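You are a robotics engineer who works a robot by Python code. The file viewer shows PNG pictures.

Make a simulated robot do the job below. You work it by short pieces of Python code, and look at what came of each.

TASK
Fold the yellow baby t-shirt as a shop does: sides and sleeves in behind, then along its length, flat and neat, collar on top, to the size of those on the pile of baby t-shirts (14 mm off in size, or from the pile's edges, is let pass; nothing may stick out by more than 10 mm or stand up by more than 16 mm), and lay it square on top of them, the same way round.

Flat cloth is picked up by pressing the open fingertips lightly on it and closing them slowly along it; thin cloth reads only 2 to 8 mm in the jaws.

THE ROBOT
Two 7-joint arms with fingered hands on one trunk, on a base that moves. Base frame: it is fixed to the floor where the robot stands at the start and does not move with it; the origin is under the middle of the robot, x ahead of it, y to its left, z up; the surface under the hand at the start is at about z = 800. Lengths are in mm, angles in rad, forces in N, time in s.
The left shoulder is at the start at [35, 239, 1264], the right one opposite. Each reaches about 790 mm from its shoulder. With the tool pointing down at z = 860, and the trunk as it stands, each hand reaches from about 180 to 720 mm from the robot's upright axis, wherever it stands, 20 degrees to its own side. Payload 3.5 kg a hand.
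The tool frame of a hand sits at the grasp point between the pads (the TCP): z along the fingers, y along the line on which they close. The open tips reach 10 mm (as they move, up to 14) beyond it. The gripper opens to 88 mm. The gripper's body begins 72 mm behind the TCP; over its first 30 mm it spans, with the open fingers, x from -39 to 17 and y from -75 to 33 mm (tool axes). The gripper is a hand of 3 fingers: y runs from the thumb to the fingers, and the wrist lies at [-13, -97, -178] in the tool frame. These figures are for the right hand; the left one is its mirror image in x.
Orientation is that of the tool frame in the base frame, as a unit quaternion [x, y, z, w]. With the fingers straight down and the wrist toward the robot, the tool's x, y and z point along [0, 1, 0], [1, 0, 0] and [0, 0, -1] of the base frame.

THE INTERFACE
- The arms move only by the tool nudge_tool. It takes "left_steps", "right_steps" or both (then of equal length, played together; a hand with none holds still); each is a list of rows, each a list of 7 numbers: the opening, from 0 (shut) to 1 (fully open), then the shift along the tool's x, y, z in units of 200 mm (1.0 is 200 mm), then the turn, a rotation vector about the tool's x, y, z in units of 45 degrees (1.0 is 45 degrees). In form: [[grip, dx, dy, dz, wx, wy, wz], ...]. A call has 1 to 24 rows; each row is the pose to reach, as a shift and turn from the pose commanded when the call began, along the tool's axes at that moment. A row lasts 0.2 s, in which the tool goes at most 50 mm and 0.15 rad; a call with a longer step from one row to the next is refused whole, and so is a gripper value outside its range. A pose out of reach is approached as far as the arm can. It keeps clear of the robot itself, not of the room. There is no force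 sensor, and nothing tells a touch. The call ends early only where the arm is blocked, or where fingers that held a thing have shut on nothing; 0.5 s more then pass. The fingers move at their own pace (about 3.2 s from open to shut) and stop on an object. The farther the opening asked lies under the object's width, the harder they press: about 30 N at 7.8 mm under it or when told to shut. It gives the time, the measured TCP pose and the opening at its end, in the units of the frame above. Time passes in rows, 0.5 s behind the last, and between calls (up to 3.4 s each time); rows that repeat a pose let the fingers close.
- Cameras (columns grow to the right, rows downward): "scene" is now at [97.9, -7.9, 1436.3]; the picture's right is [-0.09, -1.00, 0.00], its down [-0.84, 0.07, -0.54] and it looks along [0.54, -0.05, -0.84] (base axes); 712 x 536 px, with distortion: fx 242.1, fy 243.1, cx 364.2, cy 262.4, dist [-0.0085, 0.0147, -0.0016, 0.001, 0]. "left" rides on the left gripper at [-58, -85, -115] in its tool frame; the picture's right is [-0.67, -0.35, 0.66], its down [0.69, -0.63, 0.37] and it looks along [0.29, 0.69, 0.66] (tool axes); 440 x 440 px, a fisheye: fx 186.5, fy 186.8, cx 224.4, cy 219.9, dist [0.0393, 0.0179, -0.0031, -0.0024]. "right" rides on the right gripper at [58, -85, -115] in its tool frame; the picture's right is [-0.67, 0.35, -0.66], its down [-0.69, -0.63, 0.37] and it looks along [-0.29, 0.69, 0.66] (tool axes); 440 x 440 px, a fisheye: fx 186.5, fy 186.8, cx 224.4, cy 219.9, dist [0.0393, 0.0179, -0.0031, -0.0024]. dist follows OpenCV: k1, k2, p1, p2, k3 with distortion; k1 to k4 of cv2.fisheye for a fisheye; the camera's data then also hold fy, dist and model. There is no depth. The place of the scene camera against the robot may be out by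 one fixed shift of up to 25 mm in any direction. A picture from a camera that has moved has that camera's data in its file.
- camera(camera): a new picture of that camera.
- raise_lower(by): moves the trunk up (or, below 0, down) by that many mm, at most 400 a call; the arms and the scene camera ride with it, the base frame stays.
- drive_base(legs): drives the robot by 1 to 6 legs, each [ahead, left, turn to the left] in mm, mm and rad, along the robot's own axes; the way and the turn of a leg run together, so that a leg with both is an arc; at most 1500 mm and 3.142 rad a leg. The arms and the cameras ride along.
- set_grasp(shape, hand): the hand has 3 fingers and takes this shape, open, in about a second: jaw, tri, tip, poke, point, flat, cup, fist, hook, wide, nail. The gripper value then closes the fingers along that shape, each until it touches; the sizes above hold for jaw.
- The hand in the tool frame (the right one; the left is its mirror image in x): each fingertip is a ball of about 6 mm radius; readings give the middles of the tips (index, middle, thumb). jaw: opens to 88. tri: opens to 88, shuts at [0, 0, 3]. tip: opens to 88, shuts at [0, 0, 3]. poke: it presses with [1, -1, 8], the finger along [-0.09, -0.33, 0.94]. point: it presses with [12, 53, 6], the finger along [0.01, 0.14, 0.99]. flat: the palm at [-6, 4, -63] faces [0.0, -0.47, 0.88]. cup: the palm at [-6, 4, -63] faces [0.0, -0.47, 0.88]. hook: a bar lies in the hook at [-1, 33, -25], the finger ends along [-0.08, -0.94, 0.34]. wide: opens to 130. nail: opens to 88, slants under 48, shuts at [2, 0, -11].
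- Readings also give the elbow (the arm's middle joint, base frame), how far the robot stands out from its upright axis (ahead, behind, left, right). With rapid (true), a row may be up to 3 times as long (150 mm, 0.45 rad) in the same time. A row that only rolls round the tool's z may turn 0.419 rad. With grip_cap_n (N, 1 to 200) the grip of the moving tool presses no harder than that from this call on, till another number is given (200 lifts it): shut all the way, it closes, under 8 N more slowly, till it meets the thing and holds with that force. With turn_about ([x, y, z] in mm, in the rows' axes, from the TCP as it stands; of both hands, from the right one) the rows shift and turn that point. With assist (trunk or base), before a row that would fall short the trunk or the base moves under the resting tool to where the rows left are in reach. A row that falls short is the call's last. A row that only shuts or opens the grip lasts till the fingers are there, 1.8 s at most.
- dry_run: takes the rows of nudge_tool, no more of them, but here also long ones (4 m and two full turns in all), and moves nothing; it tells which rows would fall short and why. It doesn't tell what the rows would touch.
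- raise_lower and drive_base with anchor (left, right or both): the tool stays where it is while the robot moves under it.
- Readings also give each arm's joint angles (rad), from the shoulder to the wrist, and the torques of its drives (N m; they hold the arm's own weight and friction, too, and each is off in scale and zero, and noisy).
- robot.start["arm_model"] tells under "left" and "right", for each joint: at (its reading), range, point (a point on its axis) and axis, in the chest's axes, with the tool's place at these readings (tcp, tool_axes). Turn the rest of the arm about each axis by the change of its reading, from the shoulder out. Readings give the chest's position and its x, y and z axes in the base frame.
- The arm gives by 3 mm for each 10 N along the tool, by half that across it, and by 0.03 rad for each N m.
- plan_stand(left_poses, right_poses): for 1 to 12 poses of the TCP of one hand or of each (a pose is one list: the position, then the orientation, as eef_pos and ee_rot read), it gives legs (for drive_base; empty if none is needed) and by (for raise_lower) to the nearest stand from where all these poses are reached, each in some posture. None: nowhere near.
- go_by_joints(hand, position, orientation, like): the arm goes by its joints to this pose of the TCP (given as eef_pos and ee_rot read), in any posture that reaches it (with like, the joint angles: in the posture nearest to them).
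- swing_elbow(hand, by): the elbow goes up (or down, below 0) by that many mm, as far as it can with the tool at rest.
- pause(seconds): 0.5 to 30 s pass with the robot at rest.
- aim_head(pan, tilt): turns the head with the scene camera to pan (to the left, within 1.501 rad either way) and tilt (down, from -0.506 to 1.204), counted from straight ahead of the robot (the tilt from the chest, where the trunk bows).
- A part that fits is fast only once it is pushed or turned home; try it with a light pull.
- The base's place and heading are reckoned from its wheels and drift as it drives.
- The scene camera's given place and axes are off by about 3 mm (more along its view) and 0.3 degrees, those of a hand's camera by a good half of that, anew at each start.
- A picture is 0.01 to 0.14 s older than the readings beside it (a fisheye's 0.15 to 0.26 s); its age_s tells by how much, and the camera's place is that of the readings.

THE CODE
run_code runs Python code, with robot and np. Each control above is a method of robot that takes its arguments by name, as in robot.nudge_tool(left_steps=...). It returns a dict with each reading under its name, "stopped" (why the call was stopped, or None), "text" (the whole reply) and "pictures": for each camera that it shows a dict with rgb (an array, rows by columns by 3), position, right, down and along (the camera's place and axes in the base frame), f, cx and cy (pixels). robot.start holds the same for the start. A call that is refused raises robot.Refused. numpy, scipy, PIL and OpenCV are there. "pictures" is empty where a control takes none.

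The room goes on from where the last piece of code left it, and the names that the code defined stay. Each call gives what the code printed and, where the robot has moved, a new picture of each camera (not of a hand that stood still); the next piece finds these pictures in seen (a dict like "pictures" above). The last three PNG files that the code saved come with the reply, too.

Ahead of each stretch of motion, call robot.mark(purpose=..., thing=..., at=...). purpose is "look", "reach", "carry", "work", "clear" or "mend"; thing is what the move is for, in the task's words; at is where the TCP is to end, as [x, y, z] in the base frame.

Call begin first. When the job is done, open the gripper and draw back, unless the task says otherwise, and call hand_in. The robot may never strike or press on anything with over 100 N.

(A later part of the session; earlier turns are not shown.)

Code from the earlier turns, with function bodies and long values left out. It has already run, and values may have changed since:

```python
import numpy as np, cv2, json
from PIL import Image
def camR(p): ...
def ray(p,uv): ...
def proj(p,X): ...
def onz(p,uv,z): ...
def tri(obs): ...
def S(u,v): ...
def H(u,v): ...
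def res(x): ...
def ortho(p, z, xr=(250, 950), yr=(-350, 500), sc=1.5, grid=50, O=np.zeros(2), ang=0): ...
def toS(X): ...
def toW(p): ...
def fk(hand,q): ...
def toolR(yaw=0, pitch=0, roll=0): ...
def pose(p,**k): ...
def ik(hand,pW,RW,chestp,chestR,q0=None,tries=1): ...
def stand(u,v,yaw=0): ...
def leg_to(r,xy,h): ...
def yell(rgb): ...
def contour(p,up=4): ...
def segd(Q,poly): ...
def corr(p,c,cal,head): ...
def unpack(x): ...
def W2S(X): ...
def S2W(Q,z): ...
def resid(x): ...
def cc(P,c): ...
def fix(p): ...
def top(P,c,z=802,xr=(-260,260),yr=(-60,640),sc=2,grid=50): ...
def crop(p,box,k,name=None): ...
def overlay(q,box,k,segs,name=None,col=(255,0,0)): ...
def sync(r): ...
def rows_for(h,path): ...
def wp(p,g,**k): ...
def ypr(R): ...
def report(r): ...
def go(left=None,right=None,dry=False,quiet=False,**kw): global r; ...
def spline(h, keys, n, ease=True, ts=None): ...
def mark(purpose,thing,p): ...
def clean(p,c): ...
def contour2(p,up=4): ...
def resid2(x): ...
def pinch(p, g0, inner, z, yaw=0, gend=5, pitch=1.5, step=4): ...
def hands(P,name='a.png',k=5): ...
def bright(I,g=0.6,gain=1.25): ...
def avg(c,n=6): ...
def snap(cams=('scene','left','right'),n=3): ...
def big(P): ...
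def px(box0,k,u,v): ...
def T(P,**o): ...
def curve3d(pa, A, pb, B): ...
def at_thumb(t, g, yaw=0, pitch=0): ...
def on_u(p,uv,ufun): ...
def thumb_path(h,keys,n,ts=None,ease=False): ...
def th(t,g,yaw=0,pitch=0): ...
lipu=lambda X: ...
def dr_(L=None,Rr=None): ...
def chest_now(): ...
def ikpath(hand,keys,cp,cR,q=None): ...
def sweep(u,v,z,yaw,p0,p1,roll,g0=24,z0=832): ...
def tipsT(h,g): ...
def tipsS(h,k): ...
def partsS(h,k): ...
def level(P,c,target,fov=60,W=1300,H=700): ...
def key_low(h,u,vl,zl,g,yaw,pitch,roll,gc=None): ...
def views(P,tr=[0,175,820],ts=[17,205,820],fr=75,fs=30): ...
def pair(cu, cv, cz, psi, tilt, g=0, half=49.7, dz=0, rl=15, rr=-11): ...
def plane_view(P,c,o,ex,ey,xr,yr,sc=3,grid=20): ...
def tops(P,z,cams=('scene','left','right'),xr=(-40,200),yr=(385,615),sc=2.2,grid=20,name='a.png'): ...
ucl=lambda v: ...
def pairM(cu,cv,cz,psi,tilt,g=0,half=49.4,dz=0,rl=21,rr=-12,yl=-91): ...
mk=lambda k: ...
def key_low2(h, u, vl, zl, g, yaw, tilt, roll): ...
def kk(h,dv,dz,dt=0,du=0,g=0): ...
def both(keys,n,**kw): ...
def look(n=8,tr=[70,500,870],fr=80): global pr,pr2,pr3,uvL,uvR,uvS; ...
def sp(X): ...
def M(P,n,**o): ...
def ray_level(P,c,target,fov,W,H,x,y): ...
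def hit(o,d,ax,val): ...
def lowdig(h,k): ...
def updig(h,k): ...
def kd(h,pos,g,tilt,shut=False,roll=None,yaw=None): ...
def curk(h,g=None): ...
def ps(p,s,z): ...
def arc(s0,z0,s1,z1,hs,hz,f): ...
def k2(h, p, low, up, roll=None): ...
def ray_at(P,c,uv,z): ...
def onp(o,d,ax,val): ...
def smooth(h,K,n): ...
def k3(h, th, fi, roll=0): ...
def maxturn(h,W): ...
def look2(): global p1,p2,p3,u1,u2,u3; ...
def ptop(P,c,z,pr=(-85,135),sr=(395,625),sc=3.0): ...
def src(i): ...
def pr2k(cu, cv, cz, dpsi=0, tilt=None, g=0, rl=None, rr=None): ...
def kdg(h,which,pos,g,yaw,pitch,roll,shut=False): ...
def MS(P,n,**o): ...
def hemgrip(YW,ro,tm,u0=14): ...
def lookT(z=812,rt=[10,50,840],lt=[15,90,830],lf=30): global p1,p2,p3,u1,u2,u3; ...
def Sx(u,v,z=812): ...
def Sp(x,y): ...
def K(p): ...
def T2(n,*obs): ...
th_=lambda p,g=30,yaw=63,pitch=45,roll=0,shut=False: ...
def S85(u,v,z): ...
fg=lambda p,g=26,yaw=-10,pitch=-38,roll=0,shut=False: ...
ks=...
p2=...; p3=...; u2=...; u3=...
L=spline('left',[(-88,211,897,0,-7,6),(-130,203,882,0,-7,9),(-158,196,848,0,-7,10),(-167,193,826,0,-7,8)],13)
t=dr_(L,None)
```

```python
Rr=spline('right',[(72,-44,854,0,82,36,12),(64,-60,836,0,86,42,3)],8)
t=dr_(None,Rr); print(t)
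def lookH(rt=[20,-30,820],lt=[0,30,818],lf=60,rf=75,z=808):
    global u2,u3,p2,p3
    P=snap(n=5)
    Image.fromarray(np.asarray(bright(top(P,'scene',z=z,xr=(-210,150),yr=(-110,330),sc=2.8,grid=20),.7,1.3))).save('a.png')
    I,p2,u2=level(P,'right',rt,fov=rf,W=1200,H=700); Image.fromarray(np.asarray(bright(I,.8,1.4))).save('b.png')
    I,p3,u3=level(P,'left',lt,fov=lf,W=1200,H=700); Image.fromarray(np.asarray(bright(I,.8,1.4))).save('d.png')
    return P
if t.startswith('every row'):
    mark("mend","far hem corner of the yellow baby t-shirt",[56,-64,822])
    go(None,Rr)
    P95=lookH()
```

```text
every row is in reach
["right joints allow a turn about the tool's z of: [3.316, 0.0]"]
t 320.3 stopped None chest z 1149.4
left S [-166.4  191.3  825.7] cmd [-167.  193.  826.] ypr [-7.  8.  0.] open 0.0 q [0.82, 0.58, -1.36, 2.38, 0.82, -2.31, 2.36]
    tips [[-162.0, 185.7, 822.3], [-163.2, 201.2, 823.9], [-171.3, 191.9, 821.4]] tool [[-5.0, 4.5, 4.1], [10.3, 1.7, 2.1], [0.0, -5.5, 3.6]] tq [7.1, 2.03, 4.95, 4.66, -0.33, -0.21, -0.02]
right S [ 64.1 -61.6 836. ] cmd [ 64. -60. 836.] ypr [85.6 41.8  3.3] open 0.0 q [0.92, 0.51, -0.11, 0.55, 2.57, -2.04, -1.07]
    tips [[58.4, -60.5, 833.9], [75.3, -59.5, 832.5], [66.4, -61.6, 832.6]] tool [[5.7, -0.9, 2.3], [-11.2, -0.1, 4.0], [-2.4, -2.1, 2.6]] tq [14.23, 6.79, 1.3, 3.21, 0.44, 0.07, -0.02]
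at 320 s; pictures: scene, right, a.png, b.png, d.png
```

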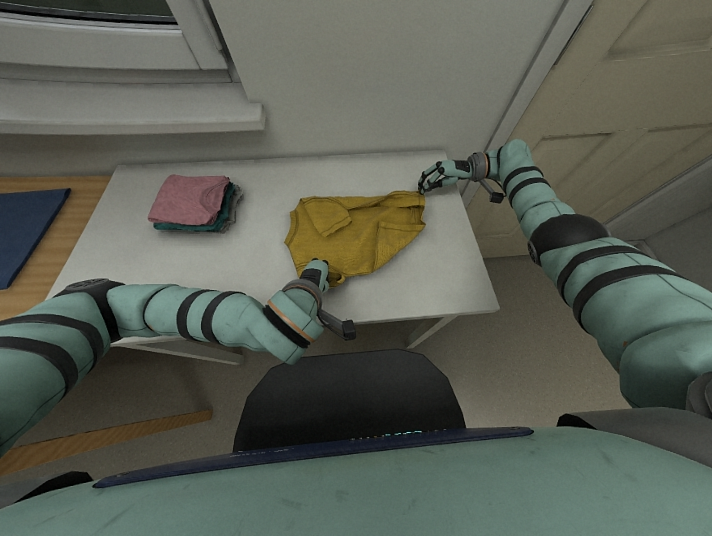

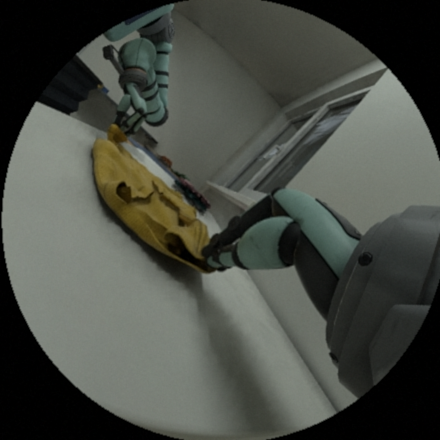

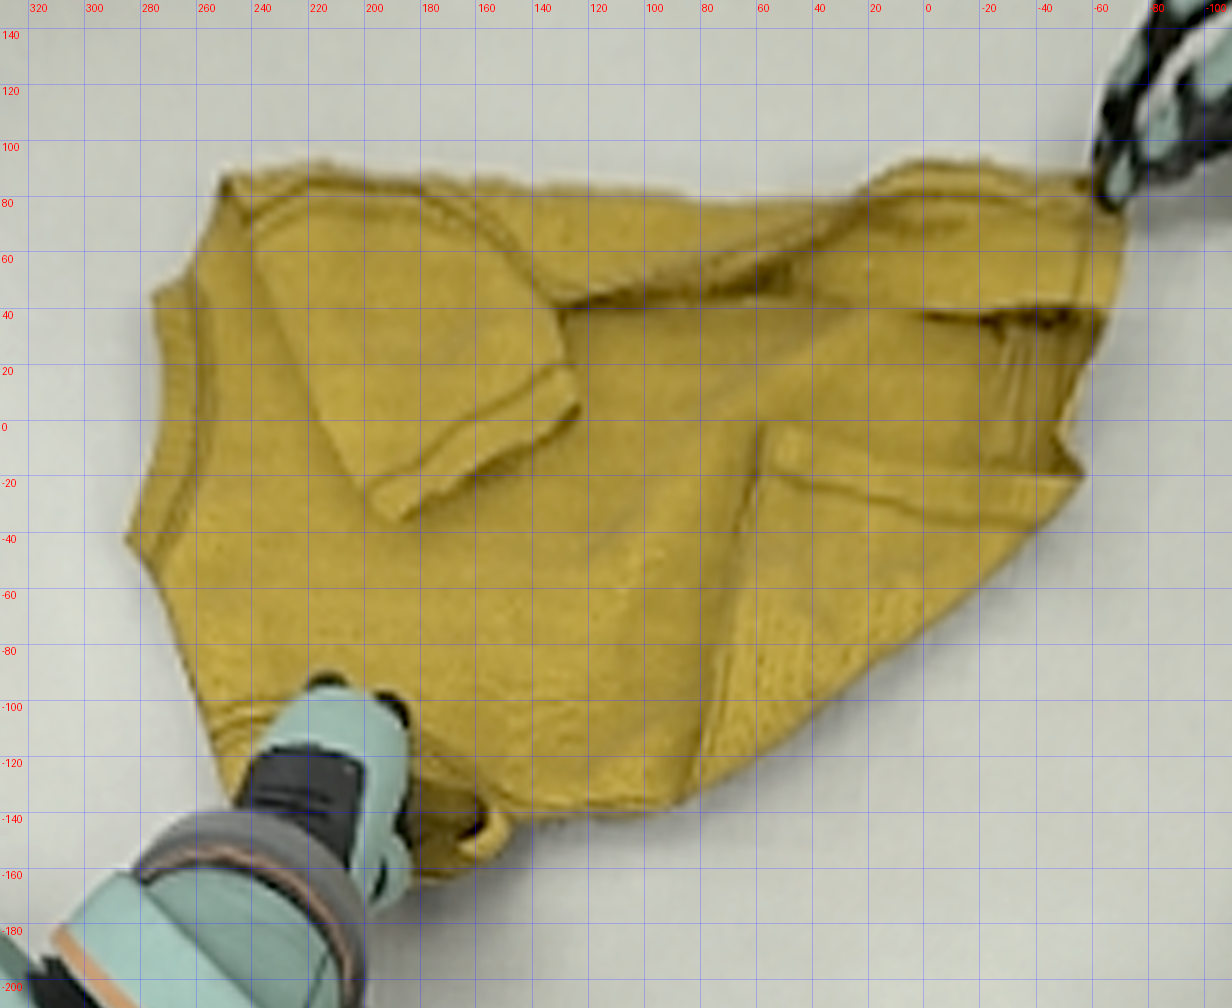

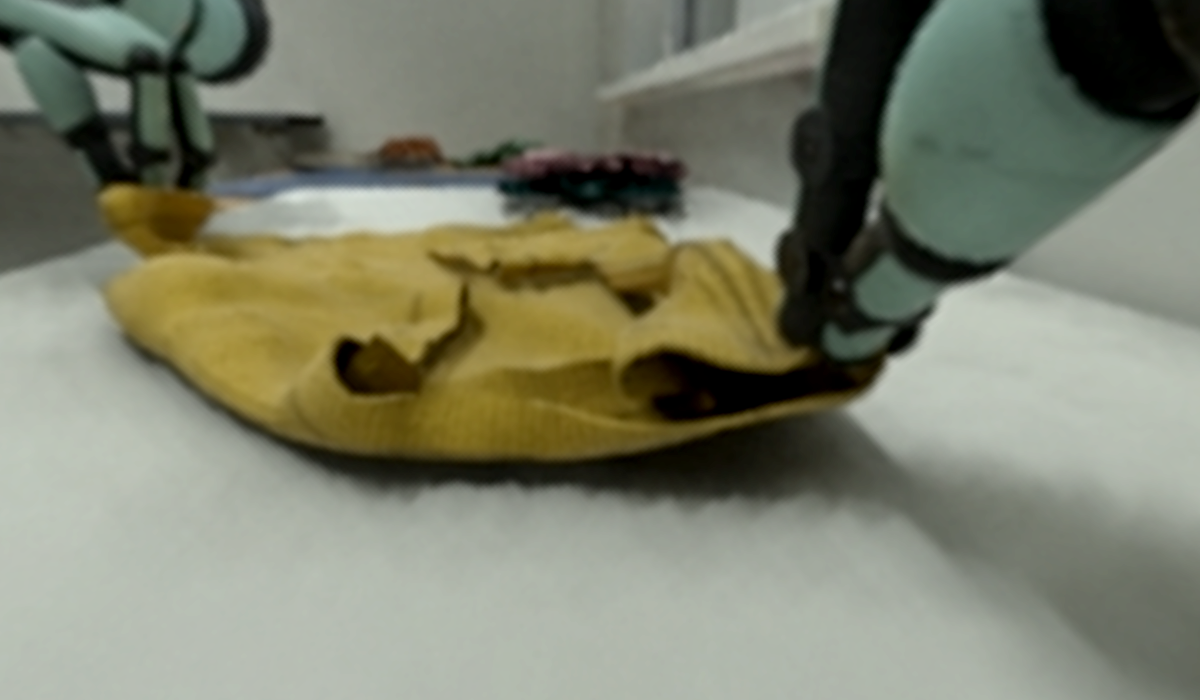

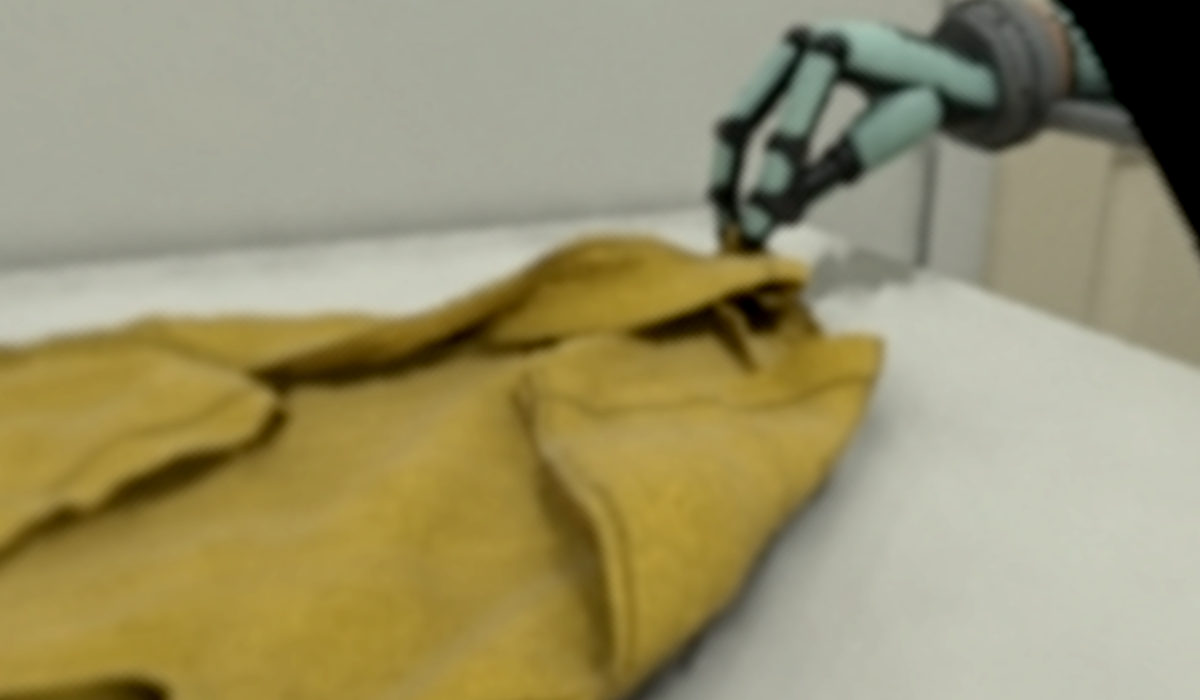

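```python
Rr=spline('right',[(50,-63,845,0,85,43,-2),(34,-65,844,0,85,44,-6),(22,-66,836,0,85,45,-8)],8)
t=dr_(None,Rr); print(t)
if t.startswith('every row'):
    go(None,Rr)
    P96=lookH(rt=[10,-50,820],rf=65)
```

```text
every row is in reach
["right joints allow a turn about the tool's z of: [3.142, -2.967]"]
t 322.7 stopped None chest z 1149.4
left S [-166.5  191.2  825.7] cmd [-167.  193.  826.] ypr [-7.  8.  0.] open 0.0 q [0.82, 0.58, -1.36, 2.38, 0.82, -2.31, 2.36]
    tips [[-162.1, 185.6, 822.3], [-163.2, 201.1, 823.9], [-171.4, 191.8, 821.4]] tool [[-5.0, 4.5, 4.1], [10.3, 1.7, 2.1], [0.0, -5.5, 3.6]] tq [7.46, 2.0, 5.04, 4.46, -0.32, -0.19, -0.01]
right S [ 21.3 -68.2 835.9] cmd [ 22. -66. 836.] ypr [84.9 44.9 -7.8] open 0.0 q [0.54, 0.48, 0.08, 1.15, 2.42, -1.79, -1.06]
    tips [[16.1, -66.2, 833.1], [33.0, -67.6, 834.1], [23.7, -67.1, 833.2]] tool [[5.7, -0.9, 2.3], [-11.2, -0.1, 4.0], [-1.9, -1.0, 3.1]] tq [11.14, 6.18, 1.74, 3.57, 0.46, 0.18, 0.0]
at 323 s; pictures: scene, right, a.png, b.png, d.png
```

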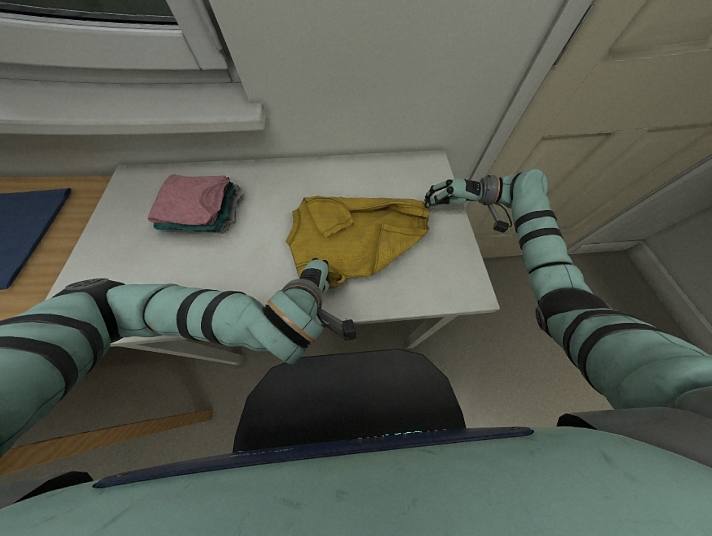

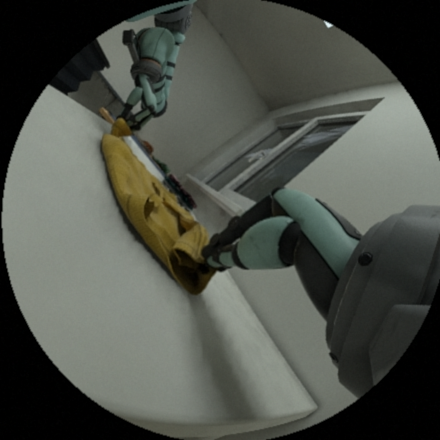

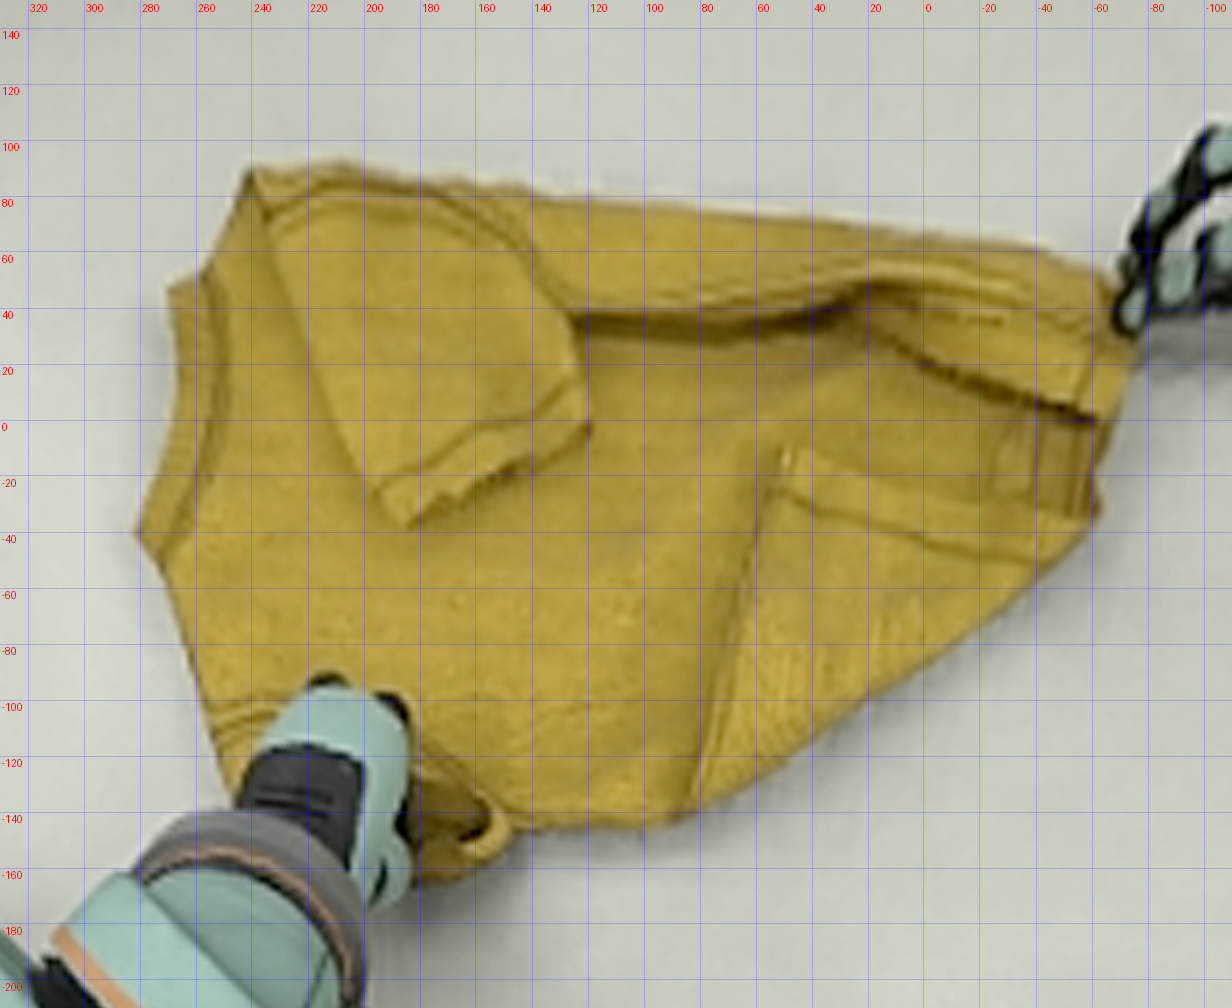

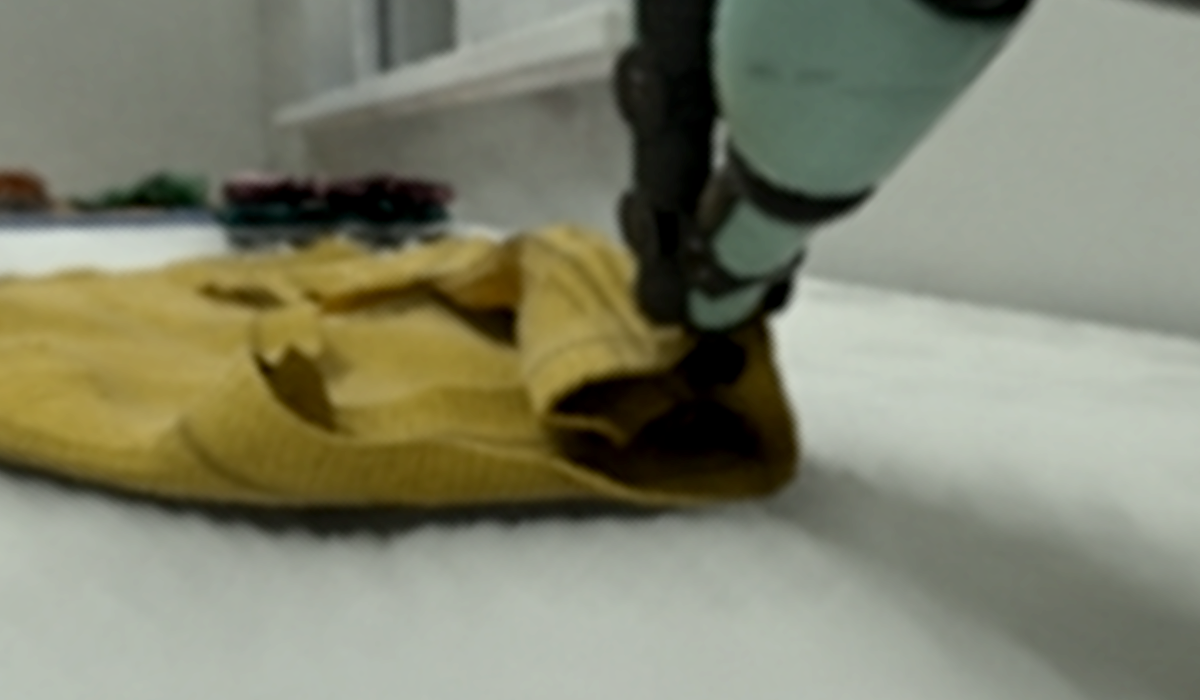

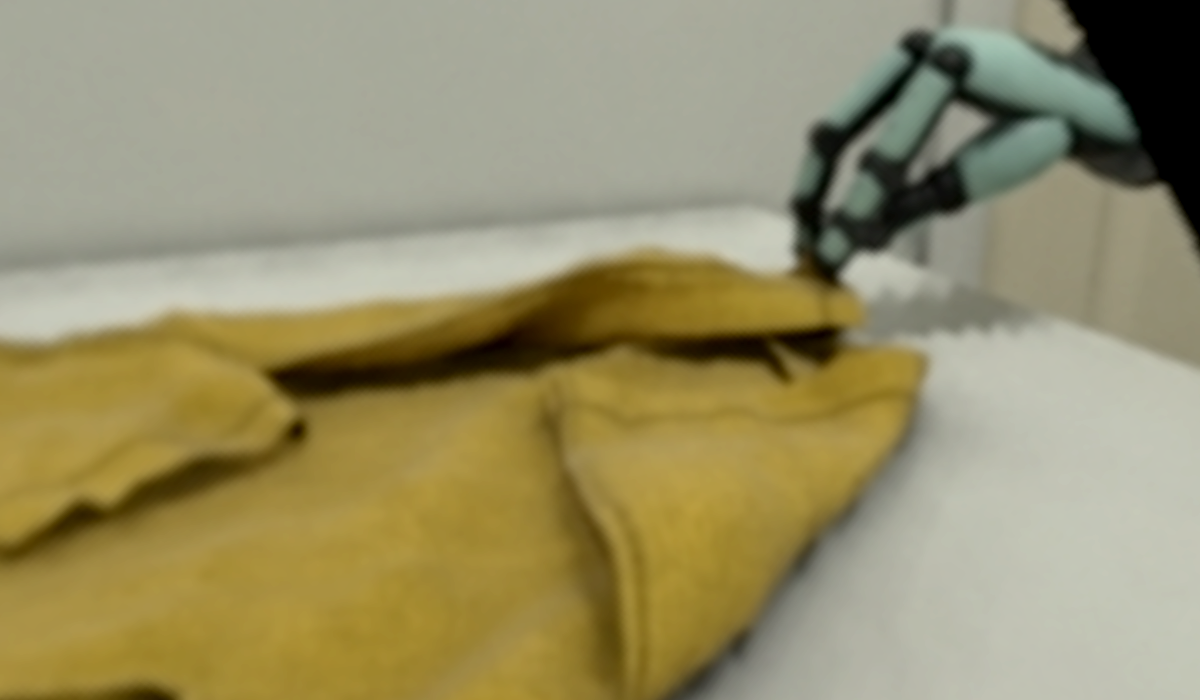

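```python
for k in [(-5,40,825,26,-12,-20,0),(-5,40,825,26,0,-20,0),(-70,0,880,0,5,0,0),(-135,-60,830,0,10,5,0),(-135,-60,830,0,0,5,0),(-135,-60,830,0,-15,5,0),(-150,-60,830,0,0,5,0),(-135,-60,830,0,25,0,15),(-135,-60,830,0,10,0,20),(-135,-60,830,0,10,0,-20)]:
    print(k,dr_([mk((-100,150,900,20,-7,0,0)),mk(k)],None)[:260])
for k in [(125,-65,830,0,80,30,-10),(125,-65,830,0,60,30,0),(125,-65,830,0,85,30,10),(110,-70,830,0,85,30,15),(125,-65,830,0,100,30,0)]:
    print(k,dr_(None,[mk(k)])[:260])
I,p2,u2=level(P96,'right',[-15,30,818],fov=35,W=1200,H=700); Image.fromarray(np.asarray(bright(I,.8,1.5))).save('b.png')
```

```text
(-5, 40, 825, 26, -12, -20, 0) every row is in reach
(-5, 40, 825, 26, 0, -20, 0) every row is in reach
(-70, 0, 880, 0, 5, 0, 0) every row is in reach
(-135, -60, 830, 0, 10, 5, 0) left hand would fall short: row 2 (row 2: the arm would meet the robot's body; short by 6.0 mm and 0.0 rad; no clear posture reaches the last pose from here; it does with the base -71.0 mm ahead and -71.0 to the left; it does with the tool turned by [-0.14, 0.
(-135, -60, 830, 0, 0, 5, 0) every row is in reach
(-135, -60, 830, 0, -15, 5, 0) every row is in reach
(-150, -60, 830, 0, 0, 5, 0) every row is in reach
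(-135, -60, 830, 0, 25, 0, 15) left hand would fall short: row 2 (row 2: the arm would meet the robot's body; short by 53.0 mm and 0.14 rad; no clear posture reaches the last pose from here; it does with the base -141.0 mm ahead and -141.0 to the left; it does with the tool turned by [-0.50
(-135, -60, 830, 0, 10, 0, 20) left hand would fall short: row 2 (row 2: the arm would meet the robot's body; short by 45.0 mm and 0.087 rad; no clear posture reaches the last pose from here; it does with the base -71.0 mm ahead and -71.0 to the left; it does with the tool turned by [-0.454
(-135, -60, 830, 0, 10, 0, -20) every row is in reach
(125, -65, 830, 0, 80, 30, -10) every row is in reach
(125, -65, 830, 0, 60, 30, 0) every row is in reach
(125, -65, 830, 0, 85, 30, 10) right hand would fall short: row 1 (row 1: the arm is stretched; short by 41.0 mm and 0.157 rad; the last pose is in reach with the trunk moved by -150.0 mm; with assist the robot looks for a place from which the rows are in reach)
(110, -70, 830, 0, 85, 30, 15) right hand would fall short: row 1 (row 1: the arm is stretched; short by 38.0 mm and 0.209 rad; the last pose is in reach with the trunk moved by -150.0 mm; with assist the robot looks for a place from which the rows are in reach)
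(125, -65, 830, 0, 100, 30, 0) right hand would fall short: row 1 (row 1: the arm is stretched; short by 47.0 mm and 0.209 rad; the last pose is in reach with the trunk moved by -150.0 mm; with assist the robot looks for a place from which the rows are in reach)
at 323 s; pictures: scene, b.png
```

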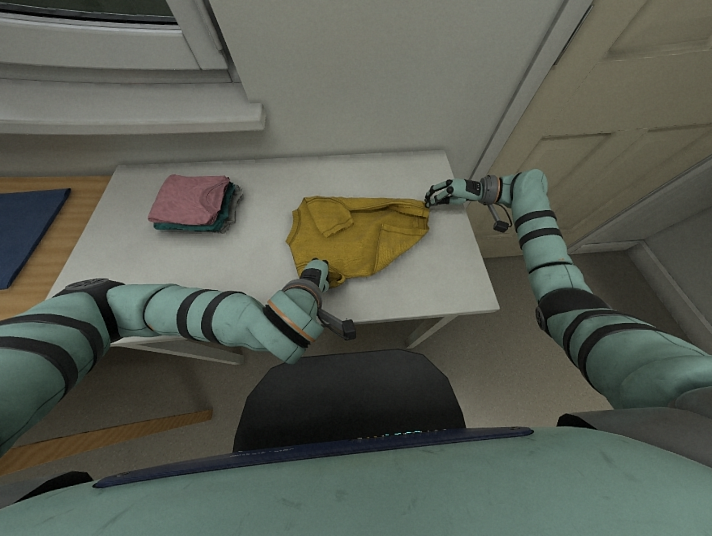

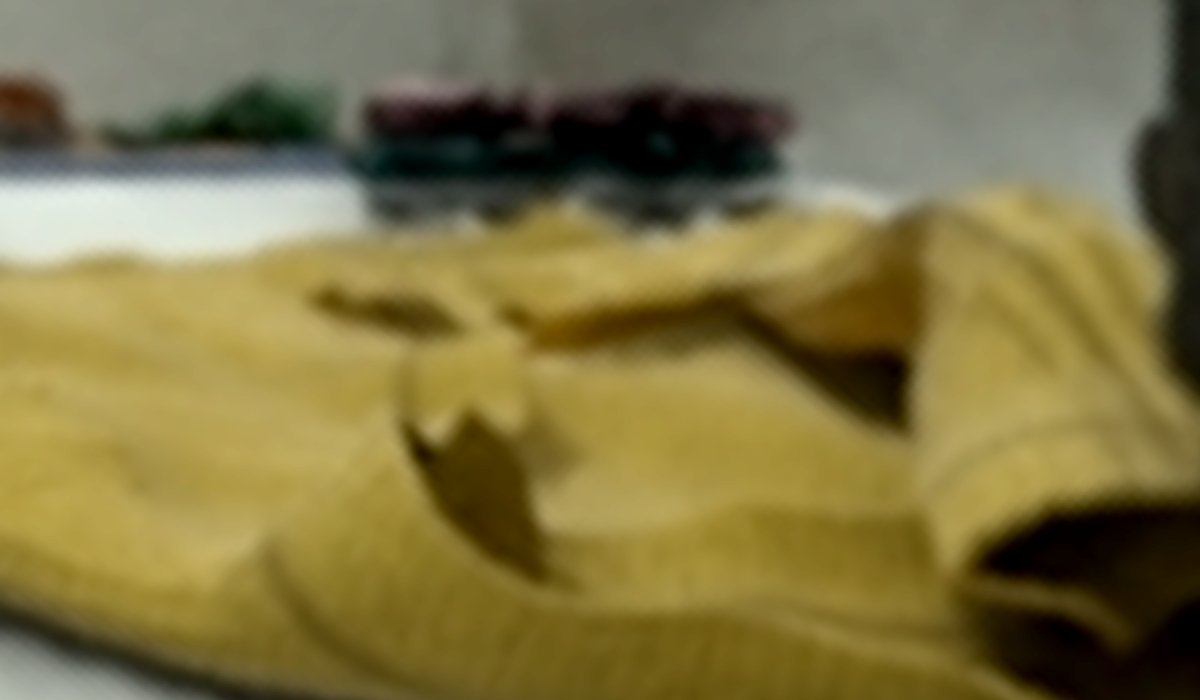

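```python
MS(P96,'near corner',scene=proj(cc(P96,'scene'),[toW([-11,49,808])])[0],right=u2[342,522])
k0=(-173,192,818,0,-7,20,0)
f0=tipsS('left',(*k0[:3],3,*k0[4:]))[:2].mean(0)
L=spline('left',[k0],3,ease=False)+[mk(kdg('left','fing',f0,g,-7,20,0)) for g in (14,14,18,18)]
k1=kdg('left','fing',f0,18,-7,20,0)
print(np.round(k1,1),tipsS('left',k1).round(1),partsS('left',k1))
t=dr_(L,None); print(t)
```

```text
near corner [-19.7  50.9 817.3] err 1.2
[-180.   192.9  815.4   18.    -7.    20.     0. ] [[-165.5  186.   816.5]
 [-164.   200.   817.3]
 [-194.1  194.6  807.6]] {'cam': array([-305.,  150.,  894.]), 'c1': array([-276.,  188.,  857.]), 'c2': array([-270.,  243.,  857.]), 'c3': array([-176.,  175.,  894.]), 'wrist': array([-329.,  224.,  950.])}
every row is in reach
at 323 s; pictures: scene
```

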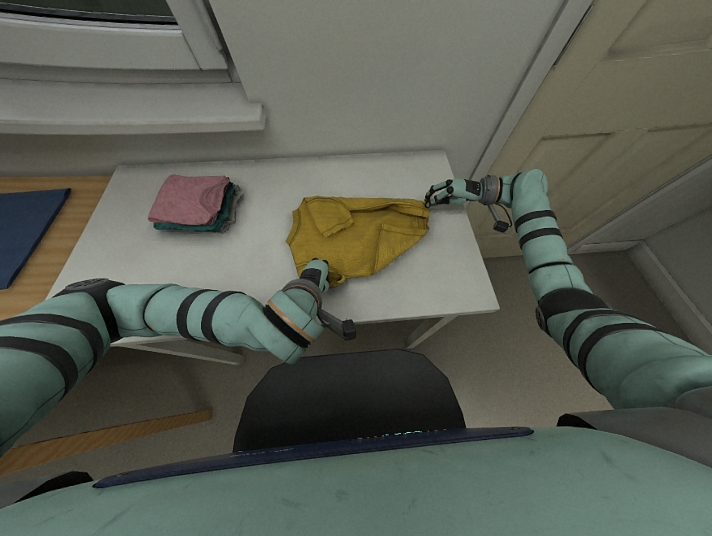

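```python
k0=(-170,192,816,0,-7,12,0)
f0=tipsS('left',(*k0[:3],3,*k0[4:]))[:2].mean(0)
L=spline('left',[k0],2,ease=False)+[mk(kdg('left','fing',f0,g,-7,12,0)) for g in (14,14,18,18)]
k1=kdg('left','fing',f0,18,-7,12,0)
t=dr_(L,None); print(t,partsS('left',k1))
if t.startswith('every row'):
    mark("clear","near sleeve of the yellow baby t-shirt",[-175,192,850])
    go(L,None,quiet=True)
    kp=kdg('left','fing',(3,33,836),26,-10,-22,0)
    L=spline('left',[(k1[0]-1,k1[1],845,19,-7,9,0),(-150,168,878,22,-8,2,0),(-60,80,884,26,-9,-12,0),(kp[0]-4,kp[1]+4,kp[2]+16,26,-10,-20,0),kp],18,ts=[0,.16,.34,.64,.86,1])
    Rr=spline('right',[(50,-62,851,0,84,41,-6),(92,-57,846,0,80,35,-6)],18)
    t=dr_(L,Rr); print(t,maxturn('left',L))
    if t.startswith('every row'):
        mark("mend","near hem corner of the yellow baby t-shirt",list(kp[:3]))
        go(L,Rr)
        P97=lookH(rt=[10,-20,820],lt=[-10,30,818],lf=70)
```

```text
every row is in reach {'cam': array([-291.,  148.,  909.]), 'c1': array([-267.,  187.,  869.]), 'c2': array([-260.,  242.,  869.]), 'c3': array([-162.,  174.,  892.]), 'wrist': array([-307.,  222.,  968.])}
["left joints allow a turn about the tool's z of: [3.142, -1.047]"]
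every row is in reach 0.06371951191899086
["left joints allow a turn about the tool's z of: [1.396, -0.698]", "right joints allow a turn about the tool's z of: [2.793, -0.524]"]
t 328.4 stopped None chest z 1149.6
left S [-12.5  31.3 846. ] cmd [-13.   33.8 846.5] ypr [ -9.9 -21.9   0.2] open 25.7 q [1.27, 0.03, -0.93, 1.16, 1.33, -1.93, 1.62]
    tips [[2.6, 23.5, 836.4], [5.4, 37.3, 836.0], [-29.6, 35.4, 850.8]] tool [[-5.1, 18.6, 2.9], [9.0, 19.1, 3.2], [1.1, -18.1, 2.1]] tq [13.32, 0.91, 5.53, 3.82, -0.06, 0.12, -0.09]
right S [ 92.4 -59.  845.3] cmd [ 92. -57. 846.] ypr [79.9 35.1 -5.8] open 0.0 q [0.77, 0.49, 0.0, 0.94, 2.21, -1.68, -1.05]
    tips [[87.1, -58.2, 841.9], [104.1, -59.5, 842.9], [95.6, -58.4, 843.2]] tool [[5.6, -2.1, 2.1], [-11.2, -0.1, 4.0], [-2.7, -0.3, 2.7]] tq [12.99, 6.36, 2.01, 4.06, 0.43, 0.19, 0.01]
at 328 s; pictures: scene, right, left, a.png, b.png, d.png
```

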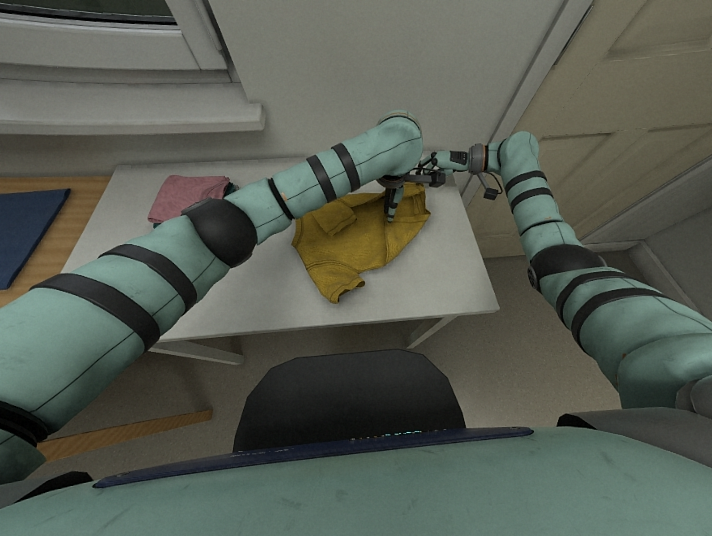

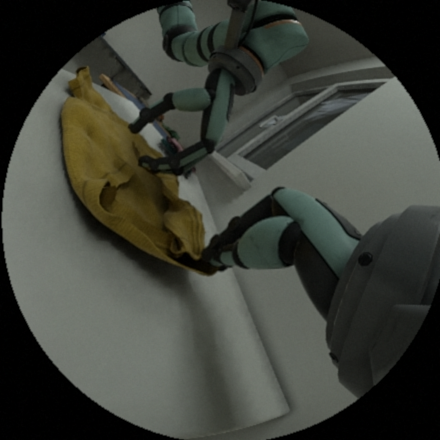

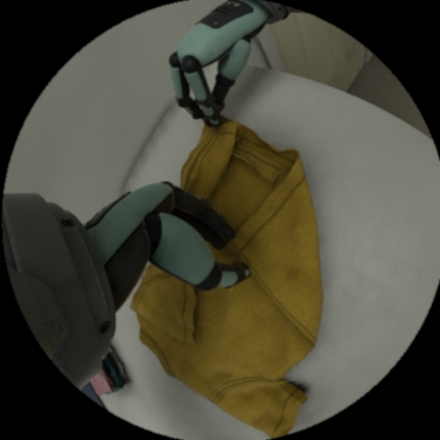

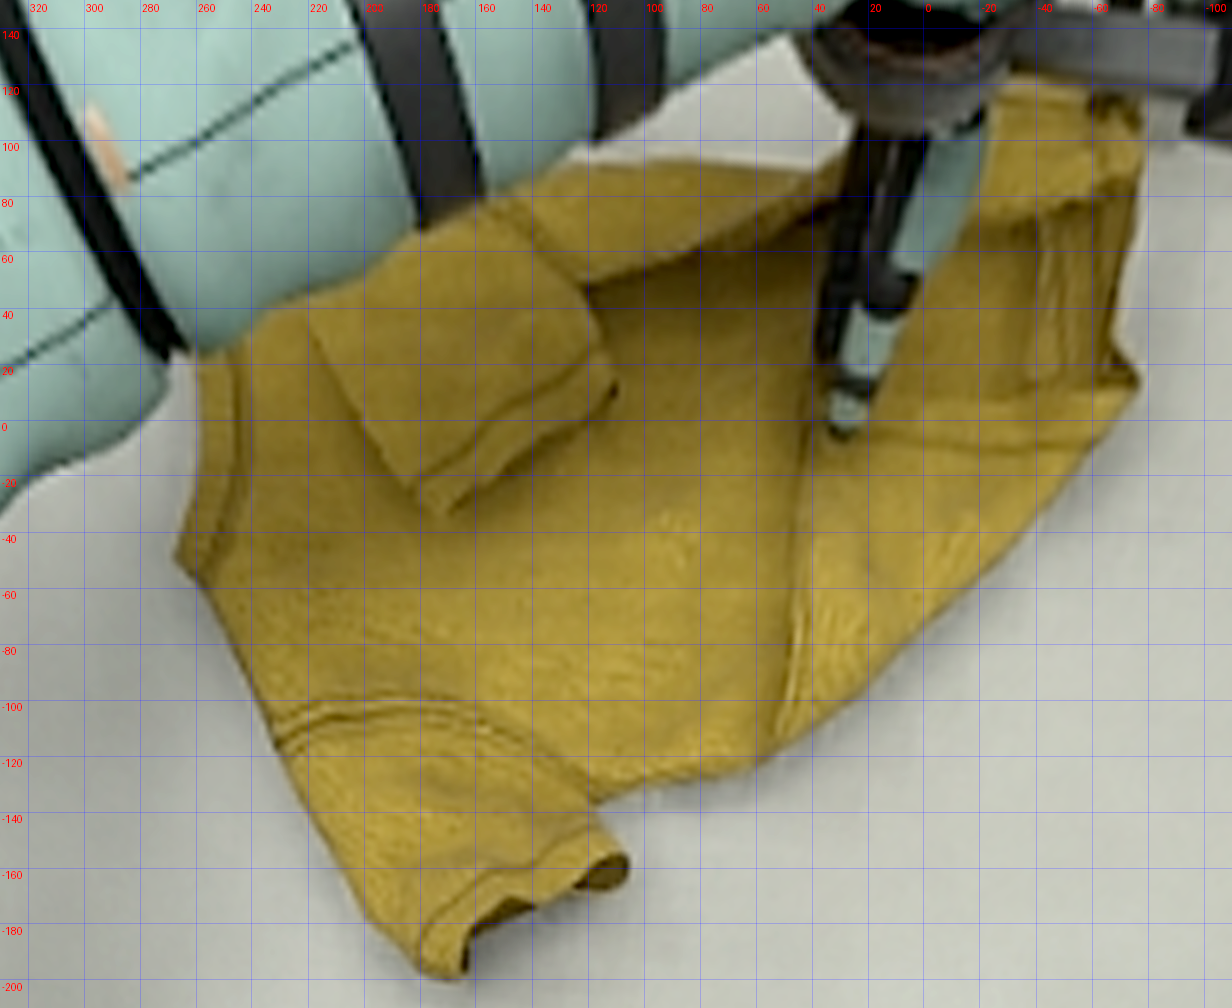

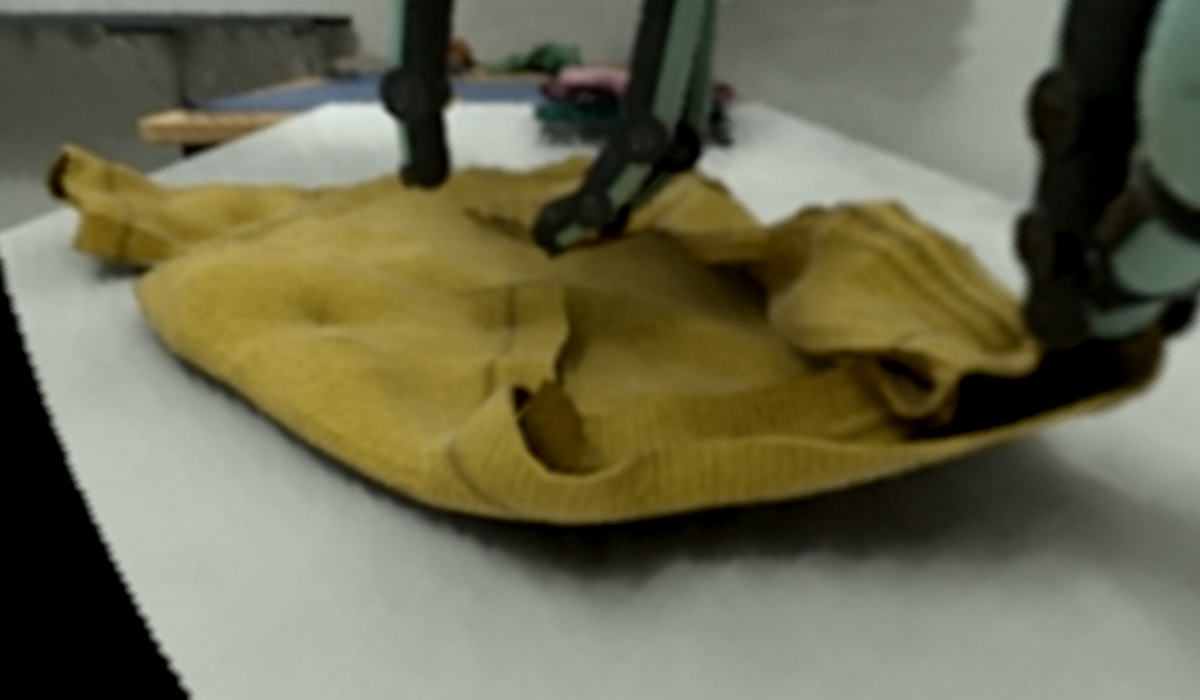

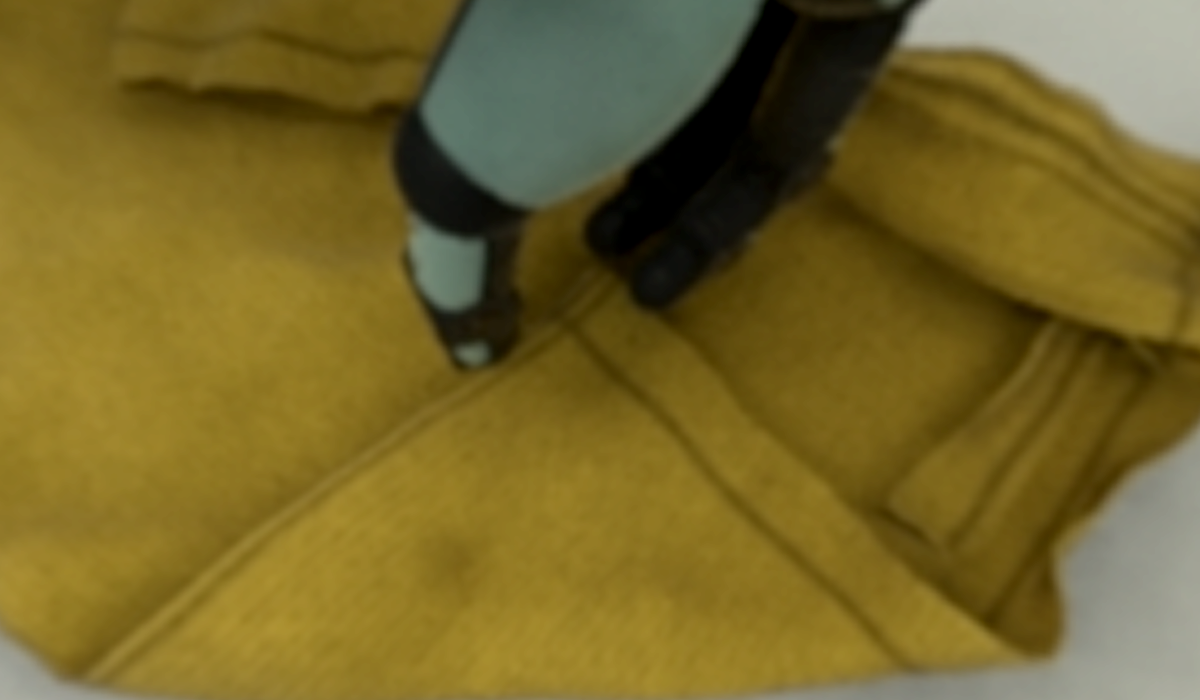

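```python
MS(P97,'corner',left=u3[262,604],right=u2[287,565])
MS(P97,'stitch/seam',left=u3[318,570],right=u2[287,512])
l_=cc(P97,'left'); r_=cc(P97,'right')
A=[u3[y,x] for x,y in [(604,262),(665,320),(710,365),(750,420),(850,505)]]
B=[u2[y,x] for x,y in [(565,287),(568,320),(567,338),(556,362),(556,378),(530,392)]]
print(curve3d(l_,A,r_,B))
for X in [(10,30,804),(10,30,810),(10,0,806)]: print(X,np.round(p2(X)),np.round(p3(X)))
I,_,_=level(P97,'right',[0,20,815],fov=28,W=1200,H=700); Image.fromarray(np.asarray(bright(I,.7,1.6))).save('b.png')
```

```text
corner [  5.6  44.3 814.5] err 1.5
stitch/seam [-10.   39.9 816.1] err 1.5
[[  5.6  44.3 814.5   1.5]
 [  3.6  23.9 820.4   0. ]
 [  3.9  11.2 815.6   0. ]
 [  1.4  -2.4 811.8   0. ]
 [ -0.9 -28.3 816.8   0. ]]
(10, 30, 804) [588. 334.] [658. 315.]
(10, 30, 810) [588. 315.] [660. 303.]
(10, 0, 806) [594. 371.] [762. 394.]
at 328 s; pictures: b.png
```

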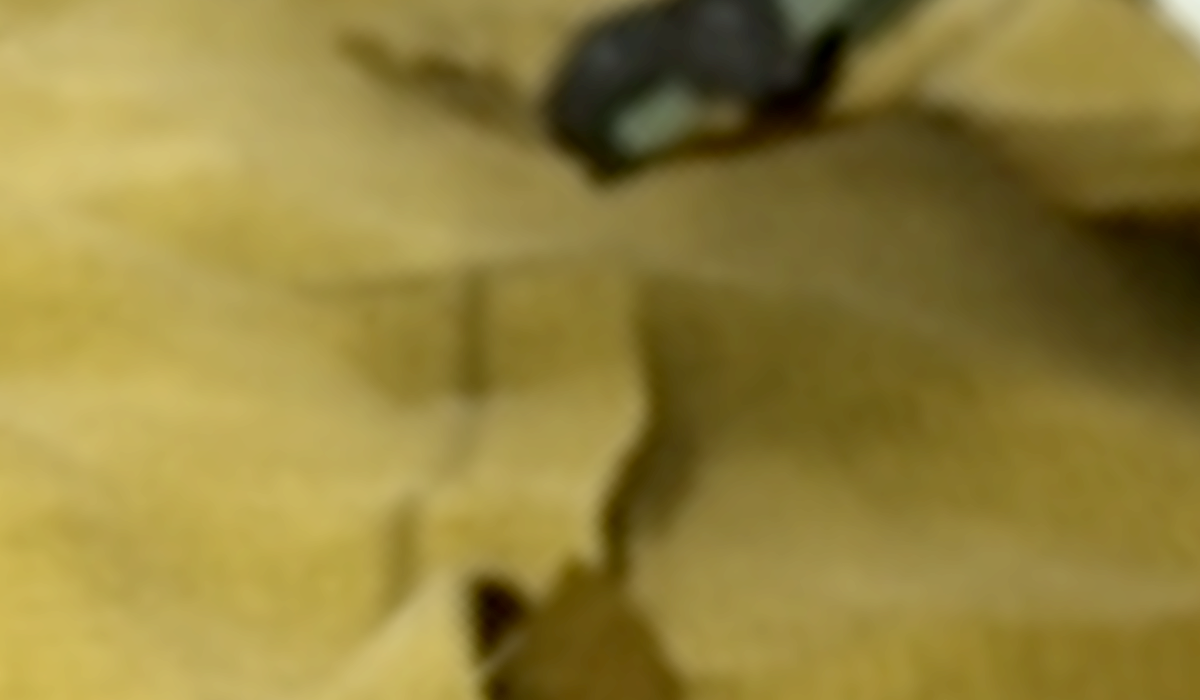

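```python
tl=lambda p,g,pitch,yaw=-4,roll=0,shut=False:kdg('left','thumb',p,g,yaw,pitch,roll,shut=shut)
L=spline('left',[tl((-21,34,833),27,-10),tl((-21,33.5,817.5),27,-2.5)],6,ease=False)
ks=[tl((-21,33.5,817),g,p) for g,p in [(27,-2.5),(23,-2.5),(19,-3),(15,-3),(12,-3)]]+[tl((-21,33.5,817.5),5,-2,shut=True)]*4
L+=[mk(k) for k in ks]
print([tipsS('left',k).round(1).tolist() for k in (ks[0],ks[4])])
t=dr_(L,None); print(t,maxturn('left',L))
if t.startswith('every row'):
    go(L,None,grip_cap_n=12)
    P98=snap(n=4)
    I,p2,u2=level(P98,'right',[-10,25,818],fov=32,W=1200,H=700); Image.fromarray(np.asarray(bright(I,.7,1.6))).save('b.png')
    I,p3,u3=level(P98,'left',[-10,25,818],fov=50,W=1200,H=800); Image.fromarray(np.asarray(bright(I,.8,1.6))).save('d.png')
```

```text
[[[18.1, 25.8, 813.6], [19.2, 39.7, 814.4], [-21.0, 33.5, 817.0]], [[3.2, 26.8, 814.0], [4.2, 40.8, 814.8], [-21.0, 33.5, 817.0]]]
every row is in reach 0.06969948996143001
["left joints allow a turn about the tool's z of: [2.094, -0.698]"]
t 331.8 stopped None chest z 1149.6
left S [-11.   30.6 818.7] cmd [-11.4  32.8 819.7] ypr [-4.  -1.9  0. ] open 5.9 q [1.15, 0.08, -1.1, 1.39, 0.91, -1.83, 1.89]
    tips [[-6.2, 25.8, 816.3], [-5.8, 39.3, 817.9], [-12.0, 30.4, 819.7]] tool [[-4.5, 5.2, 2.2], [9.0, 4.6, 0.7], [-0.3, -1.0, -1.0]] tq [11.95, 0.12, 6.0, 3.81, -0.2, 0.0, -0.05]
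right S [ 92.4 -59.1 845.3] cmd [ 92. -57. 846.] ypr [79.9 35.1 -5.8] open 0.0 q [0.77, 0.49, 0.0, 0.94, 2.21, -1.68, -1.05]
    tips [[87.1, -58.4, 841.9], [104.0, -59.7, 842.9], [95.5, -58.5, 843.2]] tool [[5.6, -2.1, 2.1], [-11.2, -0.1, 4.0], [-2.7, -0.3, 2.7]] tq [13.33, 6.24, 1.66, 3.94, 0.41, 0.2, -0.01]
at 332 s; pictures: scene, left, b.png, d.png
```

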